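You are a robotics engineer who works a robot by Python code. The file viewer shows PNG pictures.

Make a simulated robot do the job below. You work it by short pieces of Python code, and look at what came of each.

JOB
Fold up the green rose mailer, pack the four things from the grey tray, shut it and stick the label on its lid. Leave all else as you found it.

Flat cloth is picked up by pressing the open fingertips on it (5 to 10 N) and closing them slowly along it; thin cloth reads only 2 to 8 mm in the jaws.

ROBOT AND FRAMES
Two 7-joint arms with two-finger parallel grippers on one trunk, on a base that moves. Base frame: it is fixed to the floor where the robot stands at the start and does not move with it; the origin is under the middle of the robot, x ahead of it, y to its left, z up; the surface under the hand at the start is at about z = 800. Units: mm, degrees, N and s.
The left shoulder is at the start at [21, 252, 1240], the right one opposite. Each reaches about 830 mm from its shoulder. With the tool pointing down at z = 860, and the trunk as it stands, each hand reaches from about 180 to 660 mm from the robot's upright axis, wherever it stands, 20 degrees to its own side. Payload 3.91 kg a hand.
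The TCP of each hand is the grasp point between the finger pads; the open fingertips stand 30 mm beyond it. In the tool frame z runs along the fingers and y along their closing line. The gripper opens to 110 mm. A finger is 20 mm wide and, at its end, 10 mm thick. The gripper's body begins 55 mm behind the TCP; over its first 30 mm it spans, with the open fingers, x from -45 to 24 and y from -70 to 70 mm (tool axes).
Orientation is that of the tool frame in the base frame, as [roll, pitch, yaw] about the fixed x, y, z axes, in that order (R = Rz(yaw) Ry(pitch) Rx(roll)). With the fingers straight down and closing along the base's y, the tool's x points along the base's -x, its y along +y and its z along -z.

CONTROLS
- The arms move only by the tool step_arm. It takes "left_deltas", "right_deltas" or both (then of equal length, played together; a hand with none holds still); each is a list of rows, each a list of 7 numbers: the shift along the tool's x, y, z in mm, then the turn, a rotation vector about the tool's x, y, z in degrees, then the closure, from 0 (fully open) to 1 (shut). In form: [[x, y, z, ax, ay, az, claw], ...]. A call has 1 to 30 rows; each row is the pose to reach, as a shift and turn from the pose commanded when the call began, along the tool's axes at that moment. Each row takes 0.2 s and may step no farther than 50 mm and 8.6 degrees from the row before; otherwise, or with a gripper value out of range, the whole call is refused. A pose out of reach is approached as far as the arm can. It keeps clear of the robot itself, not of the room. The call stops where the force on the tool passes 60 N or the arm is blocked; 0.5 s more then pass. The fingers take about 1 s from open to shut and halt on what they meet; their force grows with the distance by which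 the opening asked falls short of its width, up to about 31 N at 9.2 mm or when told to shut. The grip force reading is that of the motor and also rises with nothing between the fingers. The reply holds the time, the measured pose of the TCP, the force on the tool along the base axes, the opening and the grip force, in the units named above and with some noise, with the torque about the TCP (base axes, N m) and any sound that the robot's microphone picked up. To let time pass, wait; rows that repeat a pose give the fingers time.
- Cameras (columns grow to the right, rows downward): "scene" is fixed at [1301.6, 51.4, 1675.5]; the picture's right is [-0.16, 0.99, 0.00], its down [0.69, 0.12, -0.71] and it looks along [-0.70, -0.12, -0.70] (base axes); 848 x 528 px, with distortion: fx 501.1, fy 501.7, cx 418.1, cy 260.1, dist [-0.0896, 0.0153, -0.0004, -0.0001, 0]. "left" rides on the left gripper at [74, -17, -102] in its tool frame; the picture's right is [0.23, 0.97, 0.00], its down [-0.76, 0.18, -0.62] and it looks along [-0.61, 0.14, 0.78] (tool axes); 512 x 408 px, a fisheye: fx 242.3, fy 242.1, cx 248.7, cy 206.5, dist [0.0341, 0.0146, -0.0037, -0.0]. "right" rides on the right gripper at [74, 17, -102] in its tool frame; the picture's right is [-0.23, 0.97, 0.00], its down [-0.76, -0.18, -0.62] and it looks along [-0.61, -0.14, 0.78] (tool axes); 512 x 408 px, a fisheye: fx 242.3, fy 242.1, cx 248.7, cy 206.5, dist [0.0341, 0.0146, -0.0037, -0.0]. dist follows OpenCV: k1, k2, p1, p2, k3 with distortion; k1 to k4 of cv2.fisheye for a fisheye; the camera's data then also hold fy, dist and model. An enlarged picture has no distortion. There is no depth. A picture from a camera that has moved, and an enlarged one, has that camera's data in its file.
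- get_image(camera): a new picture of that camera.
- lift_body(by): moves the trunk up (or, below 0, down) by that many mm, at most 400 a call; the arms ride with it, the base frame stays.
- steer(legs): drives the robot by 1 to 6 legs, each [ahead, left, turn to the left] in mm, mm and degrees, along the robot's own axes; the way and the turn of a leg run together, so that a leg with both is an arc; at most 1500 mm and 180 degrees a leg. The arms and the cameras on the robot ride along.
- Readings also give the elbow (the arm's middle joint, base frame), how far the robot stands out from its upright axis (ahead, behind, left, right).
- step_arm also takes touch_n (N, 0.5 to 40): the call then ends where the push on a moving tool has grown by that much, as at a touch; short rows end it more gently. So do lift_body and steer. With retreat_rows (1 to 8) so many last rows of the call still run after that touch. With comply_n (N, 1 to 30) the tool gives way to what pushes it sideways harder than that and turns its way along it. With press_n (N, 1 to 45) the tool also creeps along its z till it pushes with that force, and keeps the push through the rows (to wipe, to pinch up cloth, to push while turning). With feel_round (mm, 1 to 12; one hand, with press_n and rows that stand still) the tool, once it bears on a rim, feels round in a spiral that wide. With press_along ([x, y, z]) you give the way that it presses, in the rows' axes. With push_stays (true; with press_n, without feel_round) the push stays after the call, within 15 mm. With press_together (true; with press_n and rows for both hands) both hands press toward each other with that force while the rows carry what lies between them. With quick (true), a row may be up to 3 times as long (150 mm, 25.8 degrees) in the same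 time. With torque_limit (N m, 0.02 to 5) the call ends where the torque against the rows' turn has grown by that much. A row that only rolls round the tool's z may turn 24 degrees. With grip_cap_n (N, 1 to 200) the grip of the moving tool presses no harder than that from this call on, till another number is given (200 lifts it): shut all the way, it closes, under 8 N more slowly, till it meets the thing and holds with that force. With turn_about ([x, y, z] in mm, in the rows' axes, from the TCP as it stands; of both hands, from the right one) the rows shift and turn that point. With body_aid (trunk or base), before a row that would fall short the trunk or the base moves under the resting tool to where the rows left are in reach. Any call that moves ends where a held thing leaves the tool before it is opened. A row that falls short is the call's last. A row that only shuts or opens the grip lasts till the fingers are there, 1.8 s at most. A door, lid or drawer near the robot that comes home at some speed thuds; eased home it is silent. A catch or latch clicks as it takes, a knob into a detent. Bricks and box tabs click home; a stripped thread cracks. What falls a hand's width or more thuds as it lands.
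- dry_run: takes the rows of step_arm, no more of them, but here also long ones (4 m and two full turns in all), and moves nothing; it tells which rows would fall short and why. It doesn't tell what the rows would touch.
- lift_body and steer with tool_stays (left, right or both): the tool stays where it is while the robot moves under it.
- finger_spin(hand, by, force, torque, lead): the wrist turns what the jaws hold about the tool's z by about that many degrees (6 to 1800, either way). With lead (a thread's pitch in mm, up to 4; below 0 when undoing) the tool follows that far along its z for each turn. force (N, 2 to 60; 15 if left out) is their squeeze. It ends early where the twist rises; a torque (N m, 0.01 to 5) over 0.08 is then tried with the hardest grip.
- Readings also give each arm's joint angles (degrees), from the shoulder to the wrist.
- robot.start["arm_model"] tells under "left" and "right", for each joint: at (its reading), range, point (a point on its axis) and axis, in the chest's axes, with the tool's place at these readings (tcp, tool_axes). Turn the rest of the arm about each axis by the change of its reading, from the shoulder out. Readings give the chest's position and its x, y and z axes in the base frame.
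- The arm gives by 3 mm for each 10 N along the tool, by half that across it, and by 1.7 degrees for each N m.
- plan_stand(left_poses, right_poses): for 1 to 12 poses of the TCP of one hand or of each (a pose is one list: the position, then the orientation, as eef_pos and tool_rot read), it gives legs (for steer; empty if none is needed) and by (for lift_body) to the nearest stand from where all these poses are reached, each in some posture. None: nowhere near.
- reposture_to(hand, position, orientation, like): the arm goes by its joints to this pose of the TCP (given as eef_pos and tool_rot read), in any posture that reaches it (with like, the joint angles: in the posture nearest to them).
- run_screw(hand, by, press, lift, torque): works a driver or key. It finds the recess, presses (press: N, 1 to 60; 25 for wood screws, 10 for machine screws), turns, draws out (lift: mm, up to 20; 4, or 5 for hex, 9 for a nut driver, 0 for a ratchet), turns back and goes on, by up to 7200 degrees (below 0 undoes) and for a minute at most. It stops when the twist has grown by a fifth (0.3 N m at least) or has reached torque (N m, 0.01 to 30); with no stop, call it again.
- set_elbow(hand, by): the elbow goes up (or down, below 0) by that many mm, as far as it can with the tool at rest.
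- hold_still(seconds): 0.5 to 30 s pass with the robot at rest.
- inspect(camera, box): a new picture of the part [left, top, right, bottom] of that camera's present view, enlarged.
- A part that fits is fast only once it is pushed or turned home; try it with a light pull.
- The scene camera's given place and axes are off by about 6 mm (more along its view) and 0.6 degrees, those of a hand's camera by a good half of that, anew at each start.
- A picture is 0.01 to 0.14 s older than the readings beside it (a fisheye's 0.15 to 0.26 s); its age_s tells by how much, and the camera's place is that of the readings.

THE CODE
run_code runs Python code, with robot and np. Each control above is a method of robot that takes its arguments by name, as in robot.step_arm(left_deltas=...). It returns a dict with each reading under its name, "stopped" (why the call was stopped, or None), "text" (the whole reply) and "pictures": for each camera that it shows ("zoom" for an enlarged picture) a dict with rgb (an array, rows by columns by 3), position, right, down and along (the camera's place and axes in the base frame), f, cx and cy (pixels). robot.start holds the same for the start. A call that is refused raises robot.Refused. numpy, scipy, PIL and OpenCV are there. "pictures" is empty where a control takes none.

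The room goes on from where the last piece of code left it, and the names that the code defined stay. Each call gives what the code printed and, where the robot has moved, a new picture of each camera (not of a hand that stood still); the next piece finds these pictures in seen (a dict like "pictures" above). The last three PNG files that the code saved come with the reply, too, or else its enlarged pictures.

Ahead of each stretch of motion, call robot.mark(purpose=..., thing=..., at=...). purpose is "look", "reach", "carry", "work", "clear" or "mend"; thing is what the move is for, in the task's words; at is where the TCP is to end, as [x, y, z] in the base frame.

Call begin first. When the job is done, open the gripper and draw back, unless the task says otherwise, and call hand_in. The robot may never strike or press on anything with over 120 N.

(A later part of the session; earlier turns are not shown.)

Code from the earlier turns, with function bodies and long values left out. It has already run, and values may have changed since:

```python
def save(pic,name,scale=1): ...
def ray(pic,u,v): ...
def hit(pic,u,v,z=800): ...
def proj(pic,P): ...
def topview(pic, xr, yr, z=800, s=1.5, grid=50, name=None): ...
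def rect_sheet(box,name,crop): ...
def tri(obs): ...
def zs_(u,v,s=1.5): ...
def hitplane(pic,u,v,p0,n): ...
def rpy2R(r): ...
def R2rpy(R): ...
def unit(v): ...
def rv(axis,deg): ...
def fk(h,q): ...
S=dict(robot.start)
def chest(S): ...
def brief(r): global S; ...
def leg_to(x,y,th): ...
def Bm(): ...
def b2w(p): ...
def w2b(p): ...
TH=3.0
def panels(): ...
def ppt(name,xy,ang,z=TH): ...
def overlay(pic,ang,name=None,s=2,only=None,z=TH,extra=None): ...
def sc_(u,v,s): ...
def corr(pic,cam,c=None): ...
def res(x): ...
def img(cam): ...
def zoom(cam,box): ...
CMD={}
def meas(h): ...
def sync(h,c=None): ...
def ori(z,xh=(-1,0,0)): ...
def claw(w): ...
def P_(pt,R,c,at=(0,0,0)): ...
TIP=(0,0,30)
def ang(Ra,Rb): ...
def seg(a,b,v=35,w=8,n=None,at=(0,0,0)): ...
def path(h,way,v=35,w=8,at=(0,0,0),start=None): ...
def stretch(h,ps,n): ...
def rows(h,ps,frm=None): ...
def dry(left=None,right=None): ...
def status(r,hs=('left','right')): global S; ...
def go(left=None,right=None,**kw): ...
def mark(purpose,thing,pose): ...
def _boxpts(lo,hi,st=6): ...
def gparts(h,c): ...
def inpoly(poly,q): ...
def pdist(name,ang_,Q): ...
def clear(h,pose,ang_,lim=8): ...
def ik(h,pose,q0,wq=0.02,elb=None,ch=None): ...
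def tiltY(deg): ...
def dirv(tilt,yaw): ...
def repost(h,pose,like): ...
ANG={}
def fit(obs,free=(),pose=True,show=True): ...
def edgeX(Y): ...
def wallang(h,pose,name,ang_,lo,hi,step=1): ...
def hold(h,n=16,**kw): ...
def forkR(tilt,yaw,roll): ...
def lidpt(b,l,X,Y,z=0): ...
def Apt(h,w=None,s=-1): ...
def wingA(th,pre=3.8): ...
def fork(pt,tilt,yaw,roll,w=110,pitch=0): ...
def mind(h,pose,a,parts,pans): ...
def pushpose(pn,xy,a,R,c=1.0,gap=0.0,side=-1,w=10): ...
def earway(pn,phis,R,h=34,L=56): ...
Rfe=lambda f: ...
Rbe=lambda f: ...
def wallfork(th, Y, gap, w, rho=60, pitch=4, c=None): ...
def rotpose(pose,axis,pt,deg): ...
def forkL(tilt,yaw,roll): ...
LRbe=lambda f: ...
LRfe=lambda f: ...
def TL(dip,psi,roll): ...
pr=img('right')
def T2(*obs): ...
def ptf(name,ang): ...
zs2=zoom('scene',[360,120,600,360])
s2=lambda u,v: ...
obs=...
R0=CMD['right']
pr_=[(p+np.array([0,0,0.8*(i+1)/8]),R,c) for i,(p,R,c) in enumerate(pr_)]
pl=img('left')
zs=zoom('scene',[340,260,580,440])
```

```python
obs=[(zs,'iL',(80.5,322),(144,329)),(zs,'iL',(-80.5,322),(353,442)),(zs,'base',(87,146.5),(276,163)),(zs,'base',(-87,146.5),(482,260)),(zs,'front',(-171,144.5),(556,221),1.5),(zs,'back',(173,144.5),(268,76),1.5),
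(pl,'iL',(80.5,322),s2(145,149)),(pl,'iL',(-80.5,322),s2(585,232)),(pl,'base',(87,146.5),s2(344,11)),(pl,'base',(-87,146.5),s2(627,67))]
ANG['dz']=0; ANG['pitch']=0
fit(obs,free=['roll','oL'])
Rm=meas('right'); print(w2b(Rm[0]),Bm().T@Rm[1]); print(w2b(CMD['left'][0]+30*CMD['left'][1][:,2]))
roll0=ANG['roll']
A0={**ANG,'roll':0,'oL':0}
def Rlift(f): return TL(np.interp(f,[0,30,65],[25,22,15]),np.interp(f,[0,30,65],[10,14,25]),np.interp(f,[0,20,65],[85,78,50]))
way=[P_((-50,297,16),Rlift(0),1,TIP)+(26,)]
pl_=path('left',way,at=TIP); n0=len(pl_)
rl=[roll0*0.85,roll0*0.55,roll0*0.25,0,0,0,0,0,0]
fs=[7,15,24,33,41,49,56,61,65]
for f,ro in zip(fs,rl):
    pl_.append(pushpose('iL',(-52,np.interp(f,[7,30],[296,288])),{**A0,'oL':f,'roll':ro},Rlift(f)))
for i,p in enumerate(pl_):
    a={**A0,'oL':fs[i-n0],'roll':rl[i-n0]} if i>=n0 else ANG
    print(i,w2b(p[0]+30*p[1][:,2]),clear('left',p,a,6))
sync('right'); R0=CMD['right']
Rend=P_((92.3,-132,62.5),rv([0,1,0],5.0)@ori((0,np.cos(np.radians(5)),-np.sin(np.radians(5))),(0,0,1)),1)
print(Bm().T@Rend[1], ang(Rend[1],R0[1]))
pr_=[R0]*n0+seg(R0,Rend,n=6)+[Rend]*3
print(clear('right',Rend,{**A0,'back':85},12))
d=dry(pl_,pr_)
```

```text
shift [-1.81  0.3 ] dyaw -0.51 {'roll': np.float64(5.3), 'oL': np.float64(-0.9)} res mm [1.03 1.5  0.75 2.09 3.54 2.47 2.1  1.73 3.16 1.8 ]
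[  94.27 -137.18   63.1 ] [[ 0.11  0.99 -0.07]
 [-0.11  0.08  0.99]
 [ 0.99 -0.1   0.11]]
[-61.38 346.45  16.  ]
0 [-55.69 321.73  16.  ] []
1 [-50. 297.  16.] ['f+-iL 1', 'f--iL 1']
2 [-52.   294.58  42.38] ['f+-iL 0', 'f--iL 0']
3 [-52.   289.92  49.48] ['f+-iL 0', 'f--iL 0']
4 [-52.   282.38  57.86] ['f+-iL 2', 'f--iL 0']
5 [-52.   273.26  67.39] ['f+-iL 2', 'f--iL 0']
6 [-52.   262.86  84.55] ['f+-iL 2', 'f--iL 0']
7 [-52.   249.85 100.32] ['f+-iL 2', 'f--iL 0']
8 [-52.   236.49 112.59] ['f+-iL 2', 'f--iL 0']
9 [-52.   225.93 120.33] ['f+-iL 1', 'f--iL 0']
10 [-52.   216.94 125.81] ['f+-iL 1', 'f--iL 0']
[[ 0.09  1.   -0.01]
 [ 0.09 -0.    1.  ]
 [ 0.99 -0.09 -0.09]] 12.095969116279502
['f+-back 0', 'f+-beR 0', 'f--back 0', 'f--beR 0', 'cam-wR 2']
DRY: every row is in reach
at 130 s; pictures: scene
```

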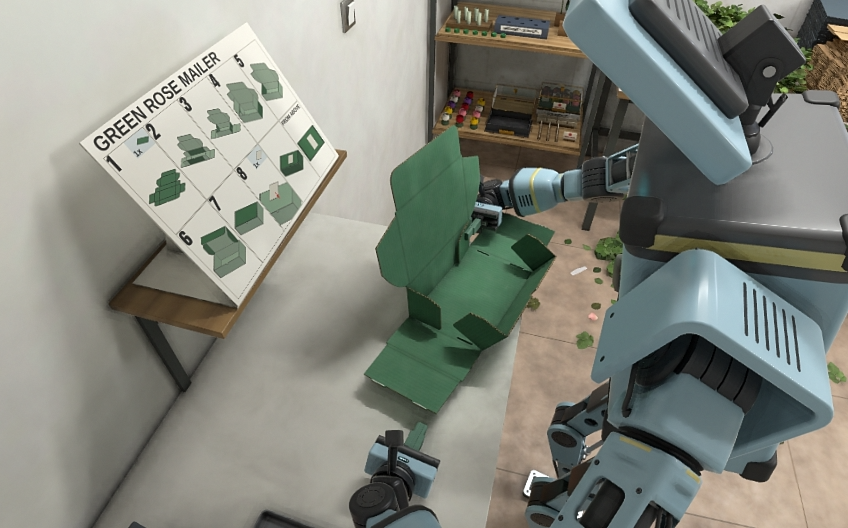

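```python
tipR=w2b(R0[0]+30*R0[1][:,2]); print(tipR)
Rb=rv([1,0,0],-10)@Bm().T@R0[1]
Rend=P_((tipR[0],-101.5,60.0),Rb,1,TIP); Rend=rotpose(Rend,[0,1,0],(87.4,0,3),-3)
print(w2b(Rend[0]),clear('right',Rend,{**A0,'back':88},12))
pr_=[R0]*n0+seg(R0,Rend,n=5)+[Rend]*4
d=dry(pl_,pr_)
if 'every row' in d['text']:
    mark('work','fold the left side wall up',pl_[-1])
    r=go(pl_,pr_)
    print(np.array(S['right_ft_torque'])@Bm())
    pl=img('left'); zs=zoom('scene',[340,240,580,420]); save(zs,'z1.png',2); save(pl,'z2.png',2)
```

```text
[  92.21 -107.44   66.52]
[  91.18 -131.37   62.08] ['f+-back 0', 'f+-beR 2', 'f--back 0', 'f--beR 0', 'cam-wR 5']
DRY: every row is in reach
t=132.7 stopped: None {"left joints allow a turn about the tool's z of": [240.0, -150.0], "right joints allow a turn about the tool's z of": [110.0, -250.0]}
   left tcp(box) [-62.47 243.63 134.2 ] tip [-50.21 217.39 126.36] F(box) [-0.26  0.11  0.3 ] w 0.3 g 23.4 dev [1.78 0.43 0.62] 0.2 q [ 33.  62. -62. 123. 128. -12.  54.]
   right tcp(box) [  90.83 -130.91   64.  ] tip [  88.74 -101.02   62.45] F(box) [-0.76 -0.53  1.2 ] w 8.0 g 23.8 dev [-0.35  0.46  1.92] 0.8 q [ 35.  40. -34.  61. 139. -83.  72.]
[0.17 0.07 0.  ]
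at 133 s; pictures: scene, right, left, z1.png, z2.png
```

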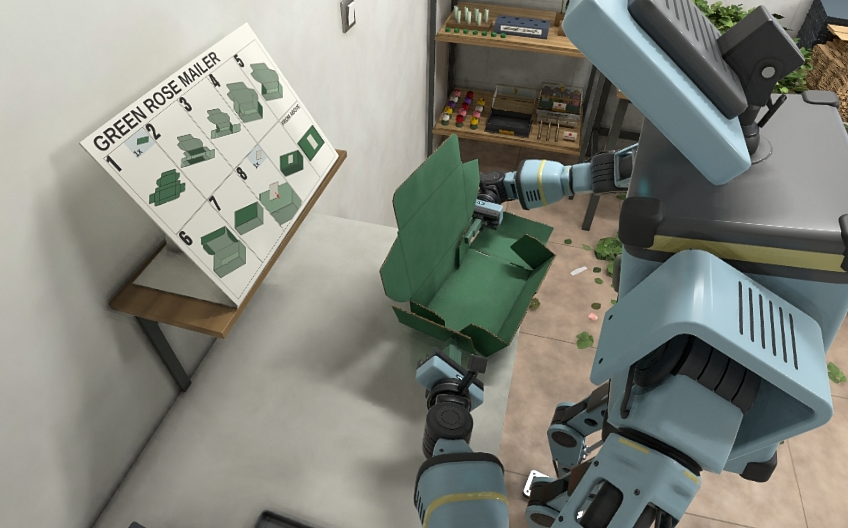

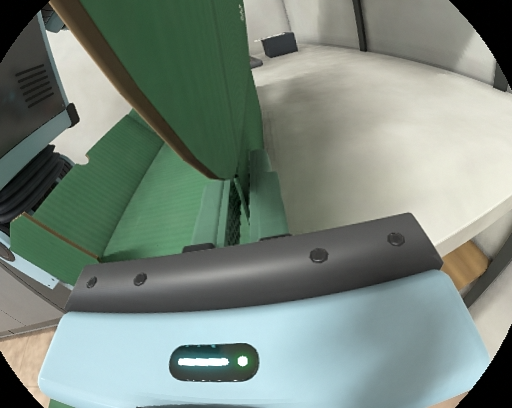

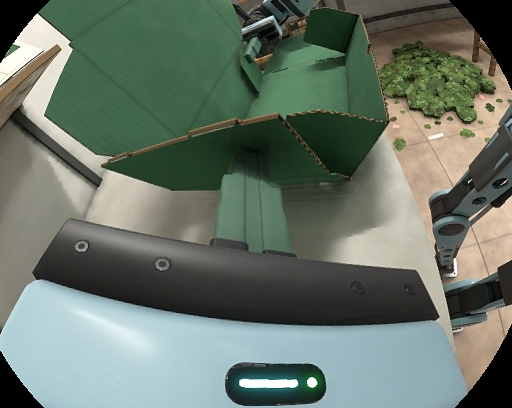

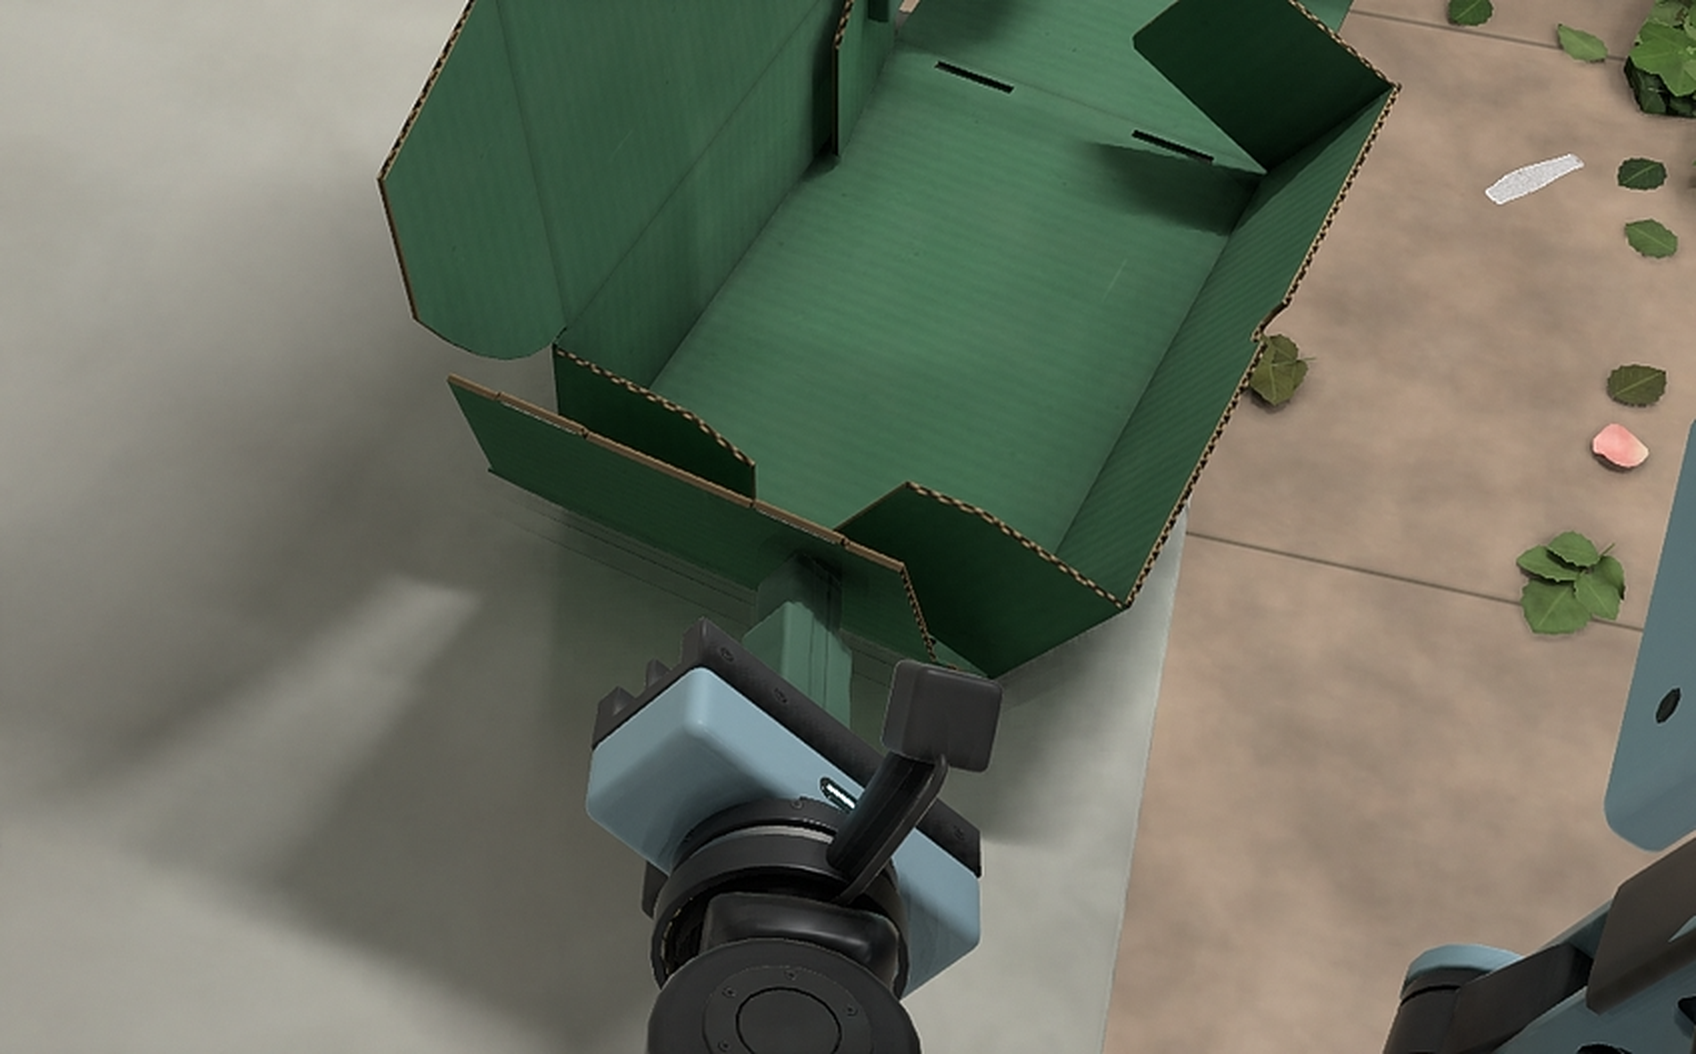

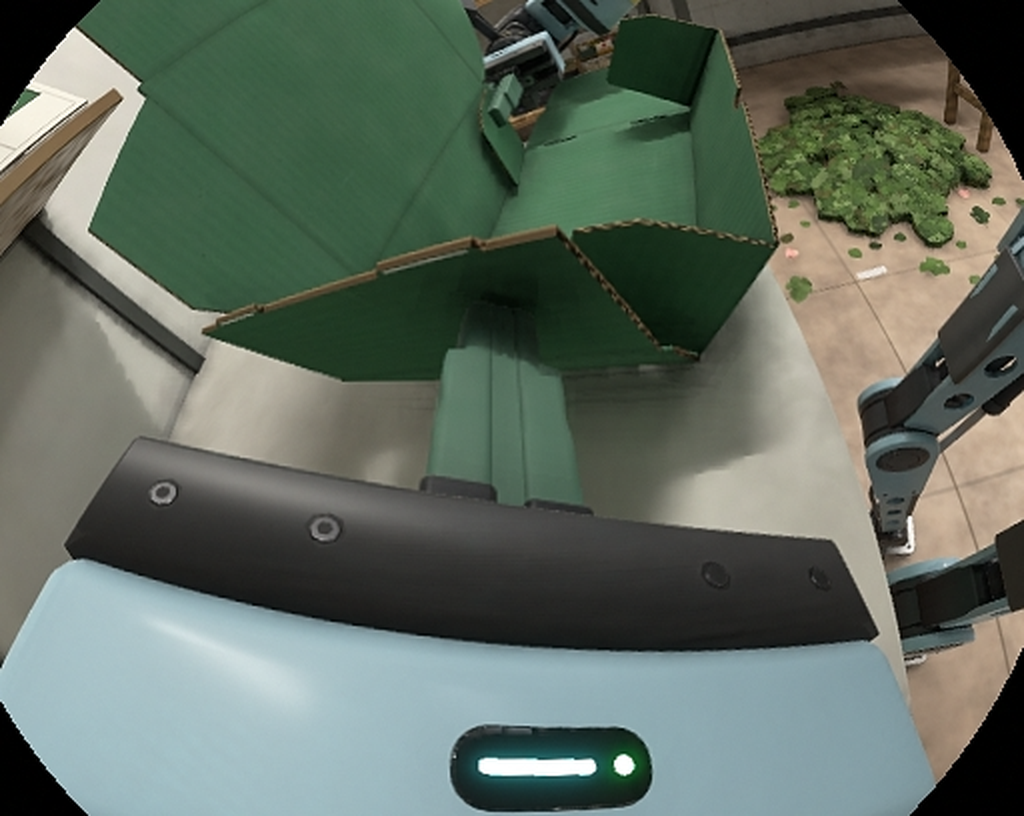

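```python
obs=[(zs,'iL',(80.5,322),s2(450,378),1.5),(zs,'iL',(-80.5,322),s2(903,566),1.5),(zs,'oL',(87.7,233),s2(489,471),0),(zs,'base',(-87,146.5),s2(992,676)),(zs,'base',(-87,-146.5),s2(1266,173)),(zs,'front',(-171,144.5),s2(1127,606),1.5),(zs,'front',(-171,-144.5),s2(1397,88),1.5),(zs,'back',(173,144.5),s2(555,345),1.5),
(zs,'feL',(-153,226.5),s2(907,484),1.5),(zs,'beL',(154.5,226.5),s2(754,464),1.5),(zs,'wL',(308.8,211.4),s2(380,181),1.5),(zs,'slotRa',(63,-140.5),s2(937,65)),
(pl,'iL',(80.5,322),s2(204,331),1.5),(pl,'iL',(-80.5,322),s2(558,231),1.5),(pl,'oL',(87.7,233),s2(343,380),0),(pl,'base',(-87,146.5),s2(697,357),1.5),(pl,'front',(-171,144.5),s2(775,243),1.5),(pl,'front',(-171,-144.5),s2(719,30),1.5),(pl,'base',(-87,-146.5),s2(691,108)),(pl,'wL',(308.8,211.4),s2(90,230),1.5),(pl,'oL',(-87.7,233),s2(662,349),1.5)]
ANG.update(oL=50,sL=15,iL=15,roll=0)
fit(obs,free=['roll','oL','sL','iL','front','back','lid','feL','beL'])
overlay(zs,ANG,'z1.png',2); overlay(pl,ANG,'z2.png',2)
```

```text
shift [-2.41 -5.87] dyaw 1.73 {'roll': np.float64(-0.2), 'oL': np.float64(56.2), 'sL': np.float64(12.8), 'iL': np.float64(1.0), 'front': np.float64(60.0), 'back': np.float64(87.7), 'lid': np.float64(-8.2), 'feL': np.float64(85.6), 'beL': np.float64(86.8)} res mm [3.06 3.82 1.89 2.53 1.97 0.95 1.64 2.83 0.34 0.65 2.69 2.4  2.3  2.65 1.89 3.42 4.46 4.43 7.01 2.08 3.  ]
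at 133 s; pictures: z1.png, z2.png
```

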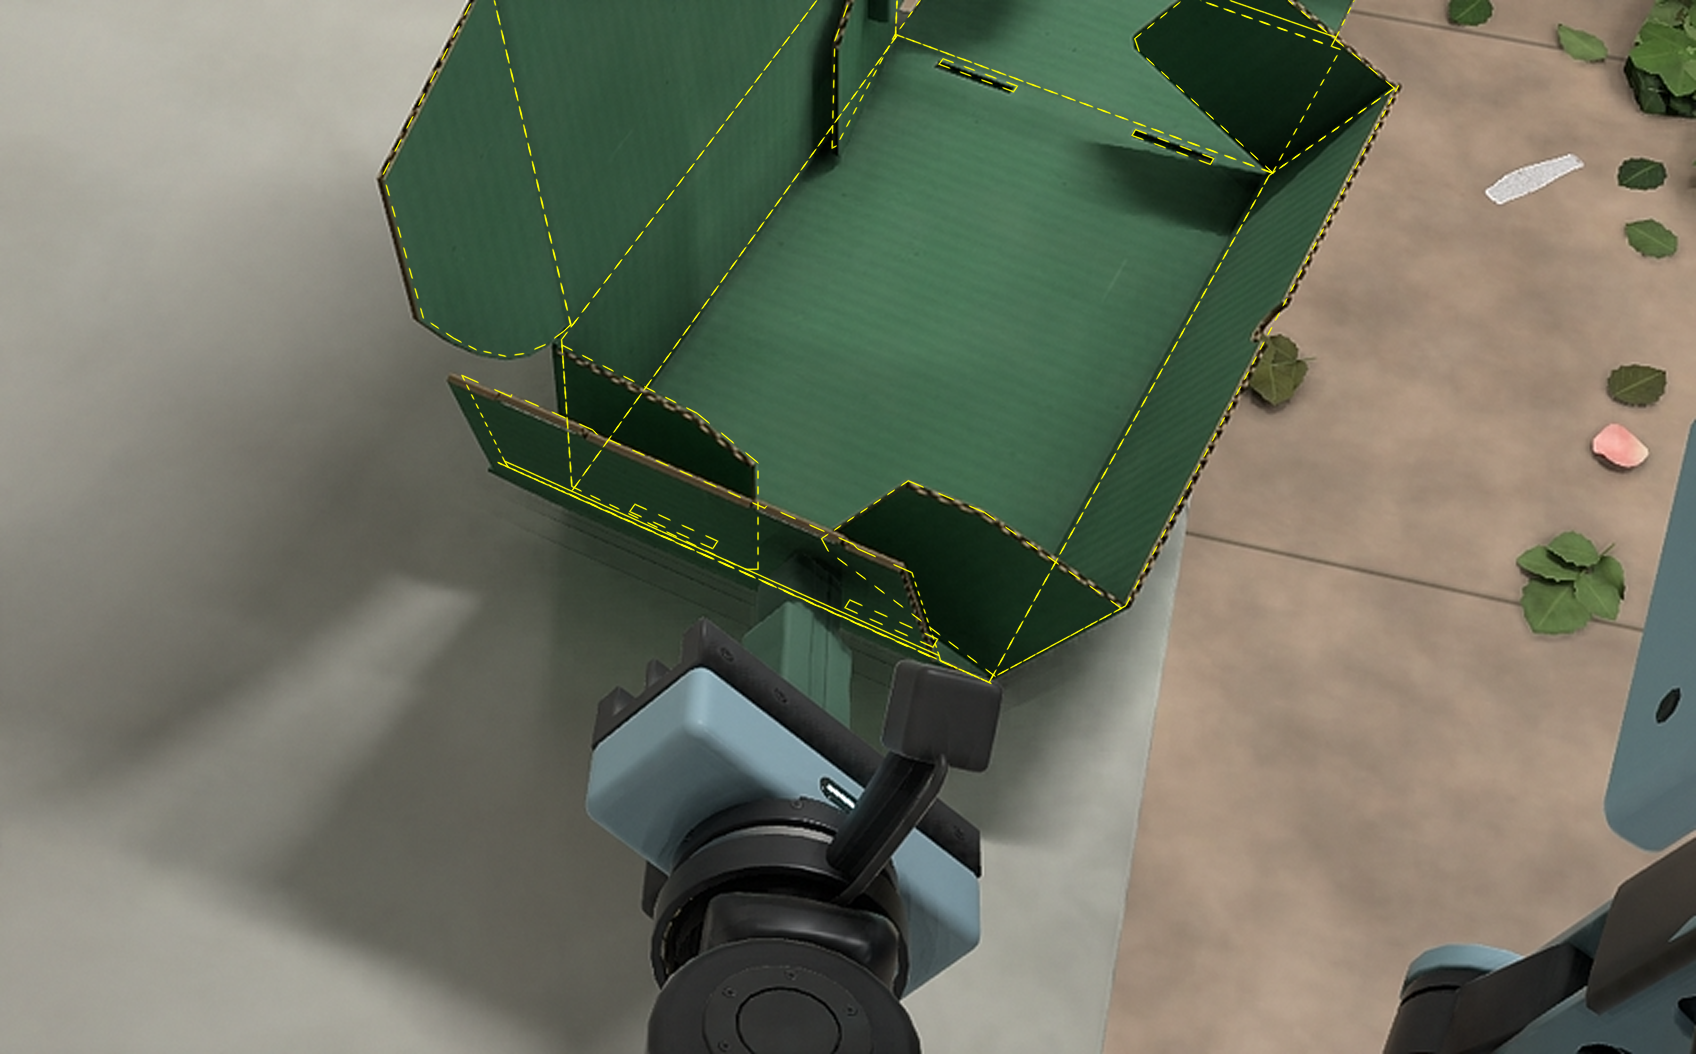

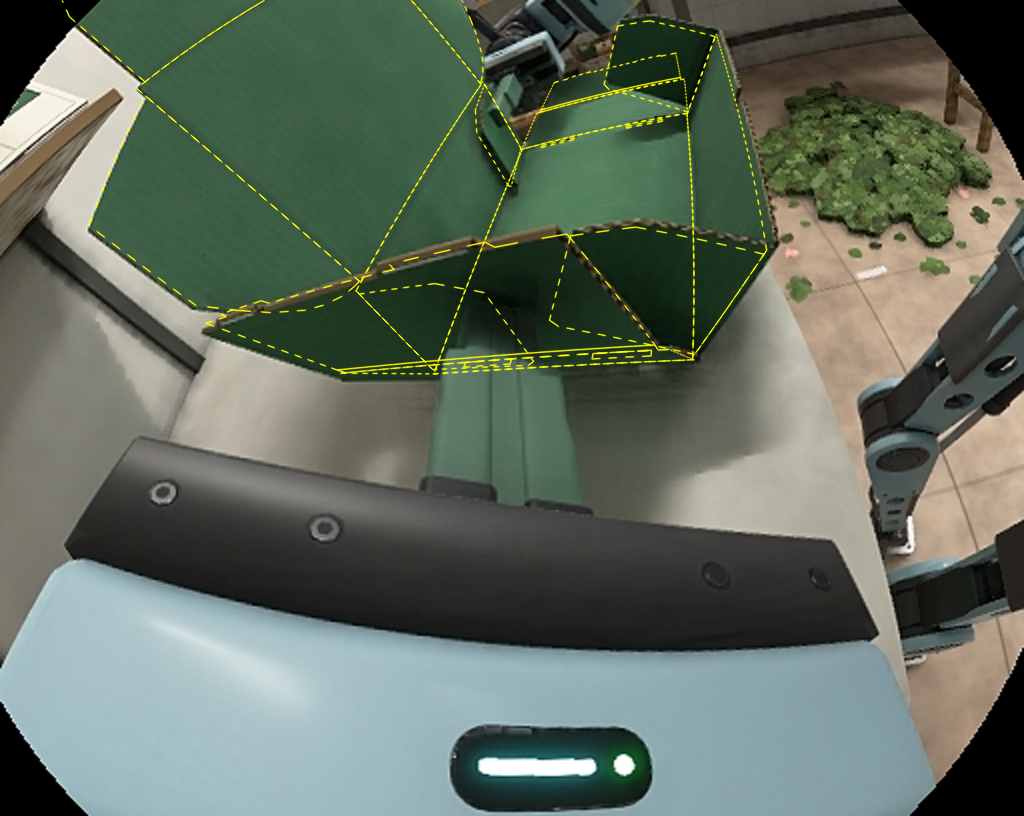

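```python
def fork2(U,D,zh,h='left'):
    "pose from the box-frame tip centres of finger U and finger D (D is +y for the left hand, -y for the right)"
    U=np.array(U,float); D=np.array(D,float); y=unit(D-U)*(1 if h=='left' else -1); z=np.array(zh,float); z=unit(z-y*(y@z)); R=np.array([np.cross(y,z),y,z]).T
    w=np.linalg.norm(D-U)-10
    return P_((U+D)/2,R,claw(w),TIP),R,w
def touch(pn,xy,a,R,gap=0.0,side=-1):
    "tip centre of one finger that touches panel pn"
    Rp_,t_=ptf(pn,a); n=Rp_[:,2]*side; pt=Rp_@np.array([xy[0],xy[1],0 if side<0 else TH])+t_
    cs=np.array([[sx*10,sy*5,0] for sx in (1,-1) for sy in (1,-1)])@R.T
    return pt+n*(max(-(cs@n))+gap)
def key(a,u,d,zh,h='left'):
    "u,d: box point, or (panel,xy,gap)"
    R=TL(15,25,50) if h=='left' else np.eye(3)
    for _ in range(6):
        U=touch(u[0],u[1],a,R,u[2]) if isinstance(u[0],str) else np.array(u,float)
        D=touch(d[0],d[1],a,R,d[2]) if isinstance(d[0],str) else np.array(d,float)
        p,R,w=fork2(U,D,zh,h)
    return p,U,D,w,R
def tips(h,pose=None,w=None):
    p,R=meas(h) if pose is None else pose[:2]; w=(S[h+'_width'] if pose is None else 110*(1-pose[2])) if w is None else w; s=1 if h=='left' else -1
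    return w2b(p+R@np.array([0,-s*(w/2+5),30])),w2b(p+R@np.array([0,s*(w/2+5),30]))
def fl(o,ph,sd='L',**k): return {**ANG,'roll':0,'o'+sd:o,'s'+sd:min(ph*0.6,90),'i'+sd:ph-min(ph*0.6,90),**k}
U0,D0=tips('left'); print(U0,D0); Rp_,t_=ptf('iL',ANG); print((U0-t_)@Rp_)
zh=(0.42,-0.87,-0.25)
KF=[(fl(59,15),('iL',(-45,288),0),(-95,206,84),zh),
    (fl(65,16),('iL',(-51,284),0),(-132,176,60),zh),
    (fl(72,18),('iL',(-56,280),0),(-139,152,58),zh),
    (fl(78,20),('iL',(-58,278),0),('front',(-152,126),6),zh),
    (fl(80,21,front=70),('iL',(-58,278),0),('front',(-151,125),0),zh),
    (fl(82,22,front=80),('iL',(-58,278),0),('front',(-150,125),0),zh),
    (fl(84,24,front=90),('iL',(-58,278),0),('front',(-149,125),0),zh)]
q=S['left_joint angles']; way=[]
for a,u,d,z in KF:
    p,U,D,w,R=key(a,u,d,z); q,e,el=ik('left',p,q); way.append(p)
    print(U,D,'w%.0f'%w,R[:,2],np.round(q),'%.1f'%e,clear('left',p,a,7))
```

```text
[-37.05 225.38 129.55] [-44.99 223.84 123.17]
[-37.05 296.59  -5.24]
[-45.   216.63 126.42] [-95. 206.  84.] w56 [ 0.41 -0.87 -0.26] [ 27.  61. -63. 125. 125.  -7.  50.] 0.0 ['f--iL 0']
[-51.   201.65 129.4 ] [-132.  176.   60.] w100 [ 0.46 -0.86 -0.22] [ 17.  57. -59. 126. 123.  -3.  46.] 0.0 ['f--iL 0']
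[-56.   183.8  131.46] [-139.  152.   58.] w105 [ 0.49 -0.85 -0.19] [ 16.  53. -62. 127. 122.   2.  44.] 0.0 ['f--iL 0']
[-58.   168.85 132.73] [-132.12  126.     51.77] w108 [ 0.58 -0.81 -0.1 ] [ 20.  49. -71. 123.  87.  14.  73.] 0.0 ['f+-front 6', 'f--iL 0']
[-58.   163.52 133.43] [-118.39  125.     59.38] w93 [ 0.59 -0.8  -0.07] [ 20.  48. -71. 122.  84.  16.  74.] 0.0 ['f+-front 0', 'f--iL 0']
[-58.   158.12 133.88] [-109.22  125.     62.69] w84 [ 0.59 -0.81 -0.05] [ 22.  48. -72. 122.  80.  16.  75.] 0.0 ['f+-front 0', 'f--iL 0']
[-58.   151.99 134.04] [-99.43 125.    64.57] w75 [ 0.58 -0.82 -0.03] [ 25.  47. -74. 120.  75.  17.  76.] 0.0 ['f+-front 0', 'f--iL 0']
at 133 s; pictures: none, as the robot has not moved
```

```python
def KF2():
    F=dict(front=90,back=89,feL=90,beL=90)
    return [(fl(89,40,**F),('iL',(-57,280),0),('front',(-147,126),0),(0.55,-0.8,-0.15)),
    (fl(90,65,**F),('iL',(-56,282),0),('front',(-143,127),0),(0.45,-0.8,-0.35)),
    (fl(90,90,**F),('iL',(-55,283),0),('front',(-139,129),0),(0.3,-0.75,-0.55)),
    (fl(90,112,**F),('iL',(-55,284),0),('front',(-135,134),0),(0.15,-0.62,-0.75)),
    (fl(90,120,**F),('iL',(-55,284),0),(-104,160,46),(0.05,-0.5,-0.85)),
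    (fl(90,124,**F),('iL',(-55,284),0),(-85,166,46),(0,-0.45,-0.88)),
    (fl(90,130,**F),('iL',(-55,284),0),('oL',(-66,190),0),(0,-0.35,-0.9)),
    (fl(90,150,**F),('iL',(-55,284),0),('oL',(-57,188),0),(0,-0.2,-0.95)),
    (fl(90,180,**F),('iL',(-55,284),0),('oL',(-55,188),0),(0,0,-1))]
for a,u,d,z in KF2():
    p,U,D,w,R=key(a,u,d,z); q,e,el=ik('left',p,q)
    print(U,D,'w%.0f'%w,R[:,2],np.round(q),'%.1f'%e,clear('left',p,a,7))
```

```text
[-57.   127.12 131.05] [-100.06  126.     62.57] w71 [ 0.48 -0.83 -0.29] [  62.   47. -109.  128.  131.   28.   31.] 0.0 ['f+-front 0', 'f--iL 0']
[-56.   108.62 118.76] [-100.65  127.     58.57] w67 [ 0.36 -0.78 -0.51] [  84.   38. -125.  130.  158.   33.   20.] 0.0 ['f+-front 0', 'f--iL 0']
[-55.    99.65 103.73] [-101.01  129.     54.57] w63 [ 0.23 -0.72 -0.65] [ 103.   24. -139.  129.  164.   31.   34.] 0.0 ['f+-front 0', 'f+-feL 7', 'f+-oL 7', 'f--iL 0']
[-55.    96.67  87.12] [-101.13  134.     50.57] w60 [ 0.13 -0.61 -0.78] [ 114.   11. -147.  125.  164.   23.   50.] 3.8 ['f+-front 0', 'f+-feL 5', 'f+-oL 4', 'f--iL 0']
[-55.    97.89  80.04] [-104.  160.   46.] w76 [ 0.02 -0.47 -0.88] [ 117.    9. -147.  120.  164.    6.   47.] 18.1 ['f--iL 0']
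[-55.    99.31  75.98] [-85. 166.  46.] w69 [-0.02 -0.42 -0.91] [ 105.   20. -128.  120.   67.  -33.  125.] 0.0 ['f--iL 0']
[-55.   101.87  70.36] [-66.   156.4   45.77] w51 [ 0.01 -0.41 -0.91] [ 107.   18. -130.  119.   65.  -31.  117.] 0.0 ['f+-feL 2', 'f+-oL 0', 'f--iL 0']
[-55.   111.88  56.57] [-57.   155.46  43.77] w35 [ 0.   -0.28 -0.96] [ 110.   11. -132.  116.   72.  -34.  108.] 0.0 ['f+-feL 2', 'f+-oL 0', 'f--iL 0']
[-55.   132.74  46.63] [-55.   155.19  43.77] w13 [ 0.   -0.13 -0.99] [ 112.    6. -133.  113.   79.  -41.  104.] 0.0 ['f+-feL 2', 'f+-oL 0', 'f--feL 3', 'f--oL 4', 'f--sL 0', 'f--iL 0']
at 133 s; pictures: none, as the robot has not moved
```

```python
pl_=path('left',way,v=16,w=5,at=TIP); print(len(pl_))
full=pl_+path('left',[key(*k)[0] for k in KF2()],v=30,w=8,at=TIP,start=pl_[-1]); print(len(full))
d=dry(full)
Rp=CMD['right']; Rp=(Rp[0]+np.array([0,0,-1.5]),Rp[1],Rp[2])
pr_=seg(CMD['right'],Rp,n=3)+[Rp]*(len(pl_)-3)
d=dry(pl_,pr_)
if 'every row' in d['text']:
    mark('work','fold the left side wall and the front wall upright',pl_[-1])
    r=go(pl_,pr_)
    print(np.array(S['right_ft_torque'])@Bm(),np.array(S['left_ft_torque'])@Bm(),tips('left'))
    pl=img('left'); zs=zoom('scene',[340,220,580,400]); save(zs,'z1.png',2); save(pl,'z2.png',2)
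```

```text
14
33
DRY: left hand would fall short: row 21, 22, 23, 24, 25, 26, 27, 28, 29, 30 (row 21: joint 3, 5 at its end (1 is at the shoulder); short by 1.0 mm and 4.0 degrees; another posture of the arm reaches the last pose; with body_aid the robot looks for a place from which the rows are in reach)
DRY: every row is in reach
t=136.0 stopped: None {"left joints allow a turn about the tool's z of": [200.0, -190.0], "right joints allow a turn about the tool's z of": [110.0, -250.0]}
   left tcp(box) [-98.21 162.79 100.3 ] tip [-80.9 138.3  99.4] F(box) [-1.16  0.53 -0.7 ] w 74.9 g 0.2 dev [-2.18 -0.2   0.18] 0.2 q [ -4.  33. -38. 120. 112. -13.  26.]
   right tcp(box) [  89.93 -128.04   63.9 ] tip [ 88.9  -98.1   62.36] F(box) [-0.69 -1.01  5.  ] w 8.0 g 23.8 dev [0.18 0.24 3.32] 0.8 q [ 35.  40. -34.  61. 139. -83.  72.]
[ 0.24  0.07 -0.11] [-0.01 -0.04 -0.03] (array([-60.26, 151.63, 134.02]), array([-101.53,  124.98,   64.78]))
at 136 s; pictures: scene, left, z1.png, z2.png
```

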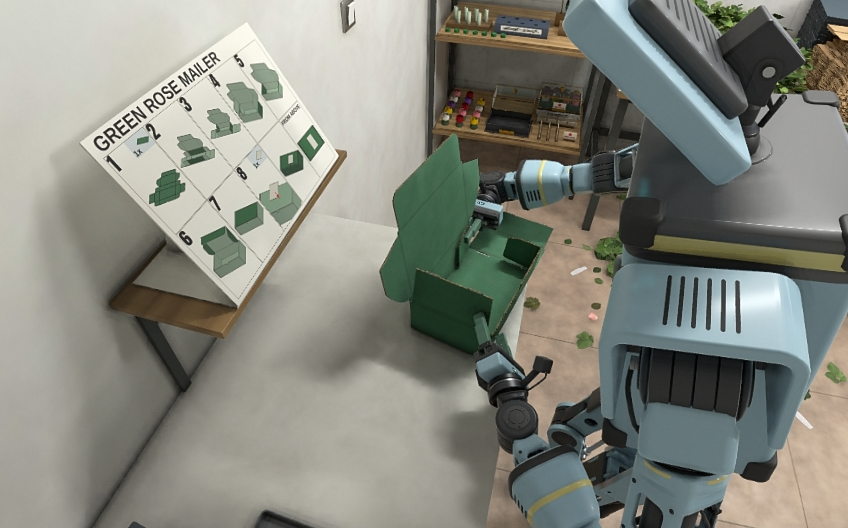

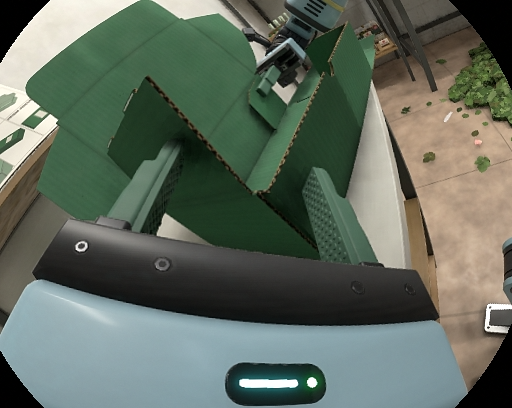

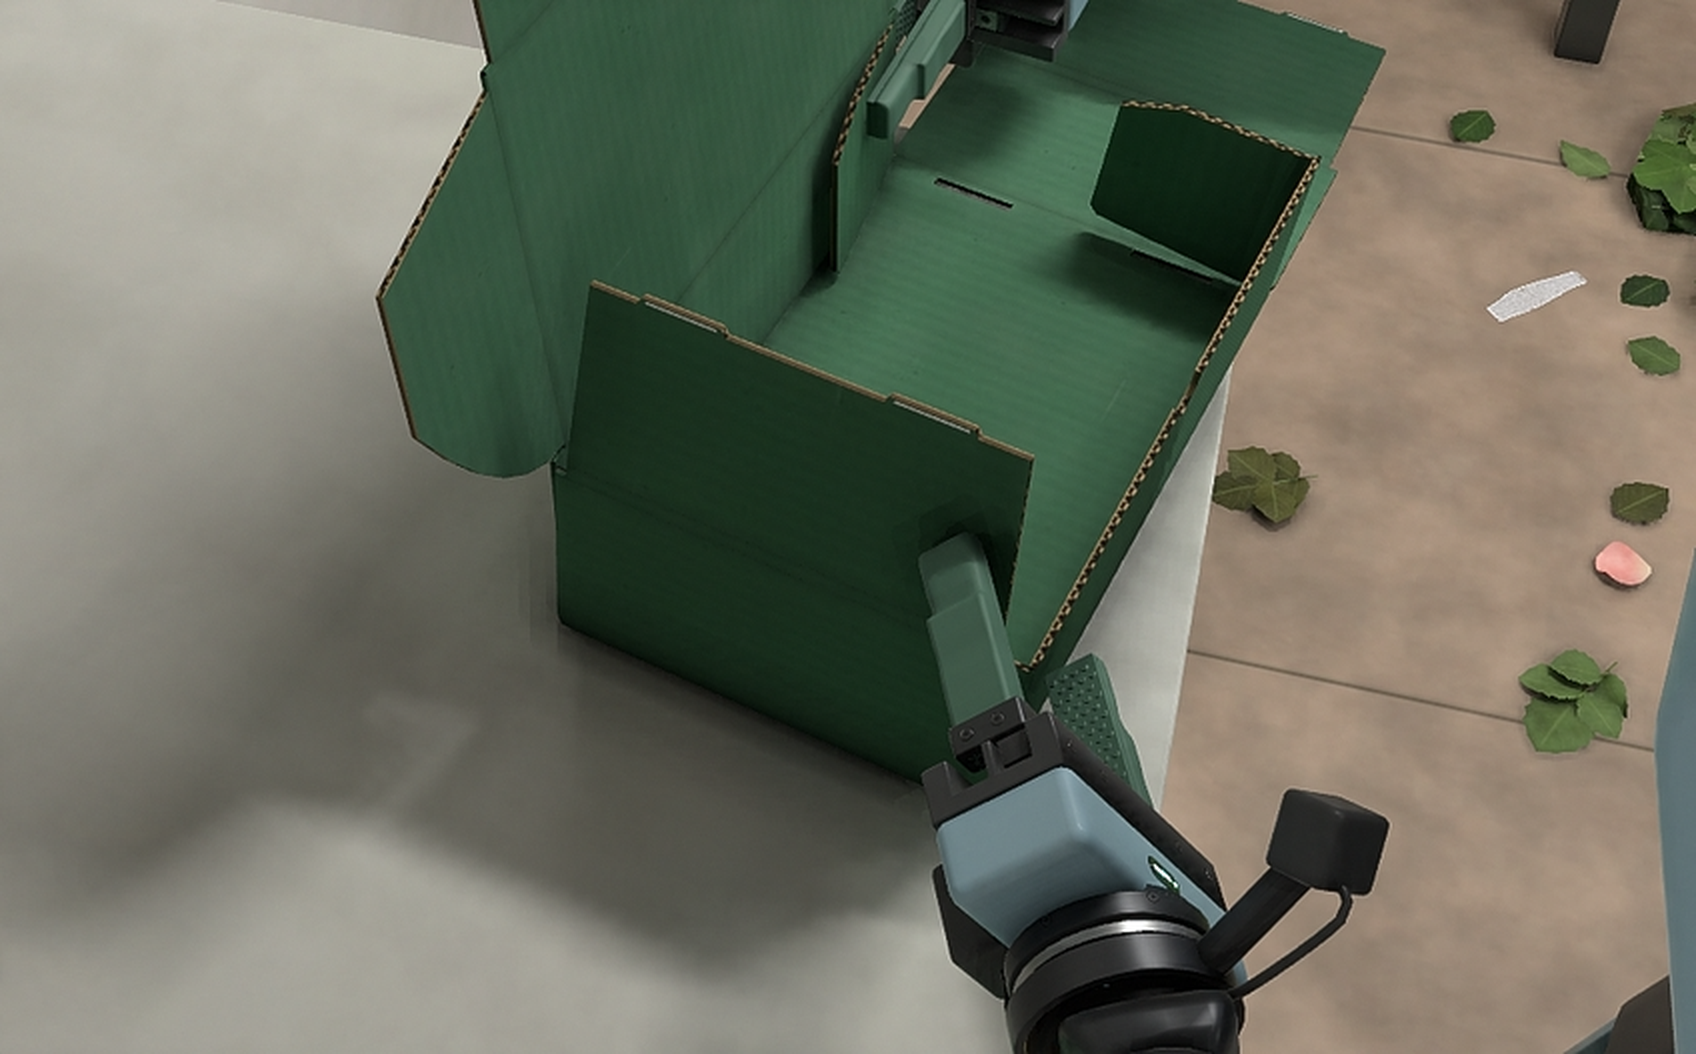

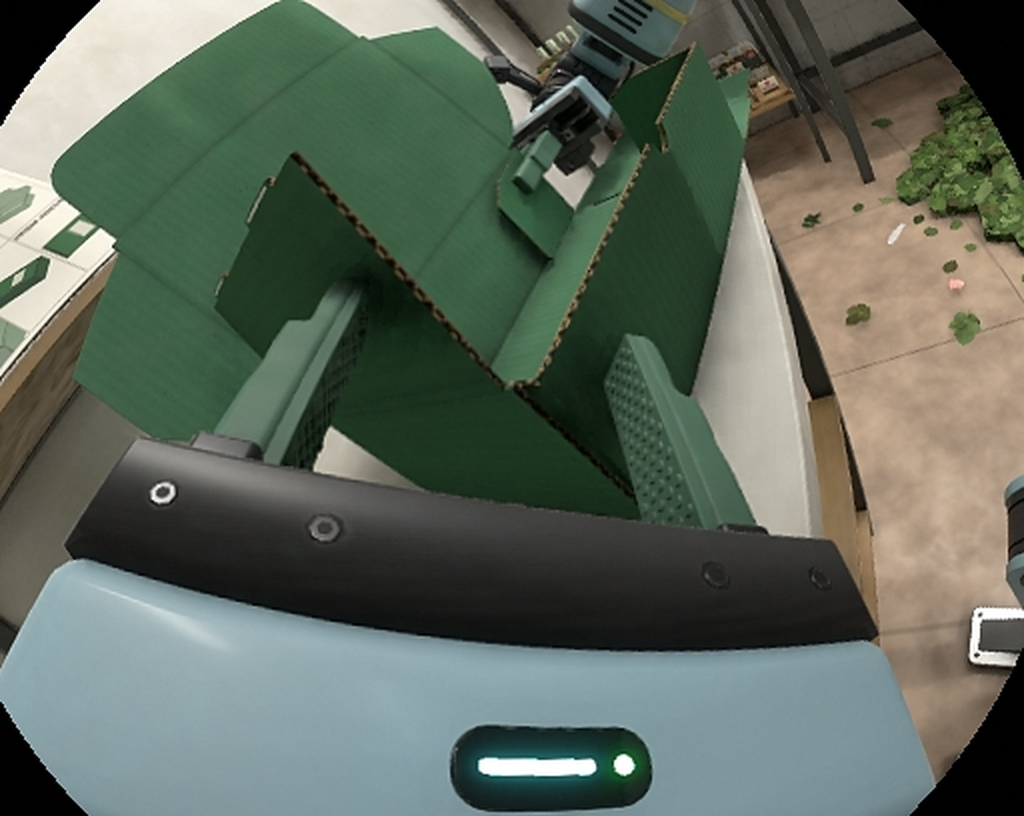

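```python
obs=[(zs,'iL',(80.5,322),s2(593,284),1.5),(zs,'iL',(-80.5,322),s2(1032,458),1.5),(zs,'oL',(87.7,233),s2(552,464),0),(zs,'oL',(87.7,146.5),s2(560,622),0),(zs,'front',(-171,144.5),s2(1032,668),1.5),(zs,'front',(-171,-144.5),s2(1317,158),1.5),
(zs,'feR',(-153,-226.5),s2(1124,102),1.5),(zs,'wL',(308.8,211.4),s2(379,298),1.5),(zs,'slotRa',(63,-140.5),s2(936,181)),(zs,'iR',(-80.5,-322),s2(1385,50)),
(pl,'iL',(-80.5,322),s2(295,154),1.5),(pl,'front',(-171,144.5),s2(534,381),1.5),(pl,'front',(-171,-144.5),s2(693,45),1.5),(pl,'oL',(-87.7,233),s2(515,386),1.5),(pl,'wL',(308.8,211.4),s2(75,380),1.5)]
ANG.update(oL=84,sL=12,iL=10,roll=0,front=86)
fit(obs,free=['oL','iL','front','lid','feR'])
overlay(zs,ANG,'z1.png',2); overlay(pl,ANG,'z2.png',2)
U0,D0=tips('left'); print(U0,D0); Rp_,t_=ptf('iL',ANG); print((U0-t_)@Rp_)
w2=[key(*k)[0] for k in KF2()]
p2=path('left',w2,v=20,w=7,at=TIP); print(len(p2)); d=dry(p2)
```

```text
shift [0.27 3.9 ] dyaw 0.17 {'oL': np.float64(90.9), 'iL': np.float64(-5.4), 'front': np.float64(85.5), 'lid': np.float64(-8.3), 'feR': np.float64(86.9)} res mm [1.32 1.06 3.05 0.65 0.93 0.99 0.36 2.35 0.81 0.93 3.75 1.25 3.34 3.51 4.41]
[-60.11 147.9  134.02] [-101.45  121.37   64.78]
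[-60.11 277.65  -5.42]
21
DRY: left hand would fall short: row 10, 11, 12, 13, 14, 15, 16, 17, 18, 19, 20, 21 (row 10: joint 3, 5 at its end (1 is at the shoulder); short by 1.0 mm and 4.0 degrees; another posture of the arm reaches the last pose; with body_aid the robot looks for a place from which the rows are in reach)
at 136 s; pictures: scene, z1.png, z2.png
```

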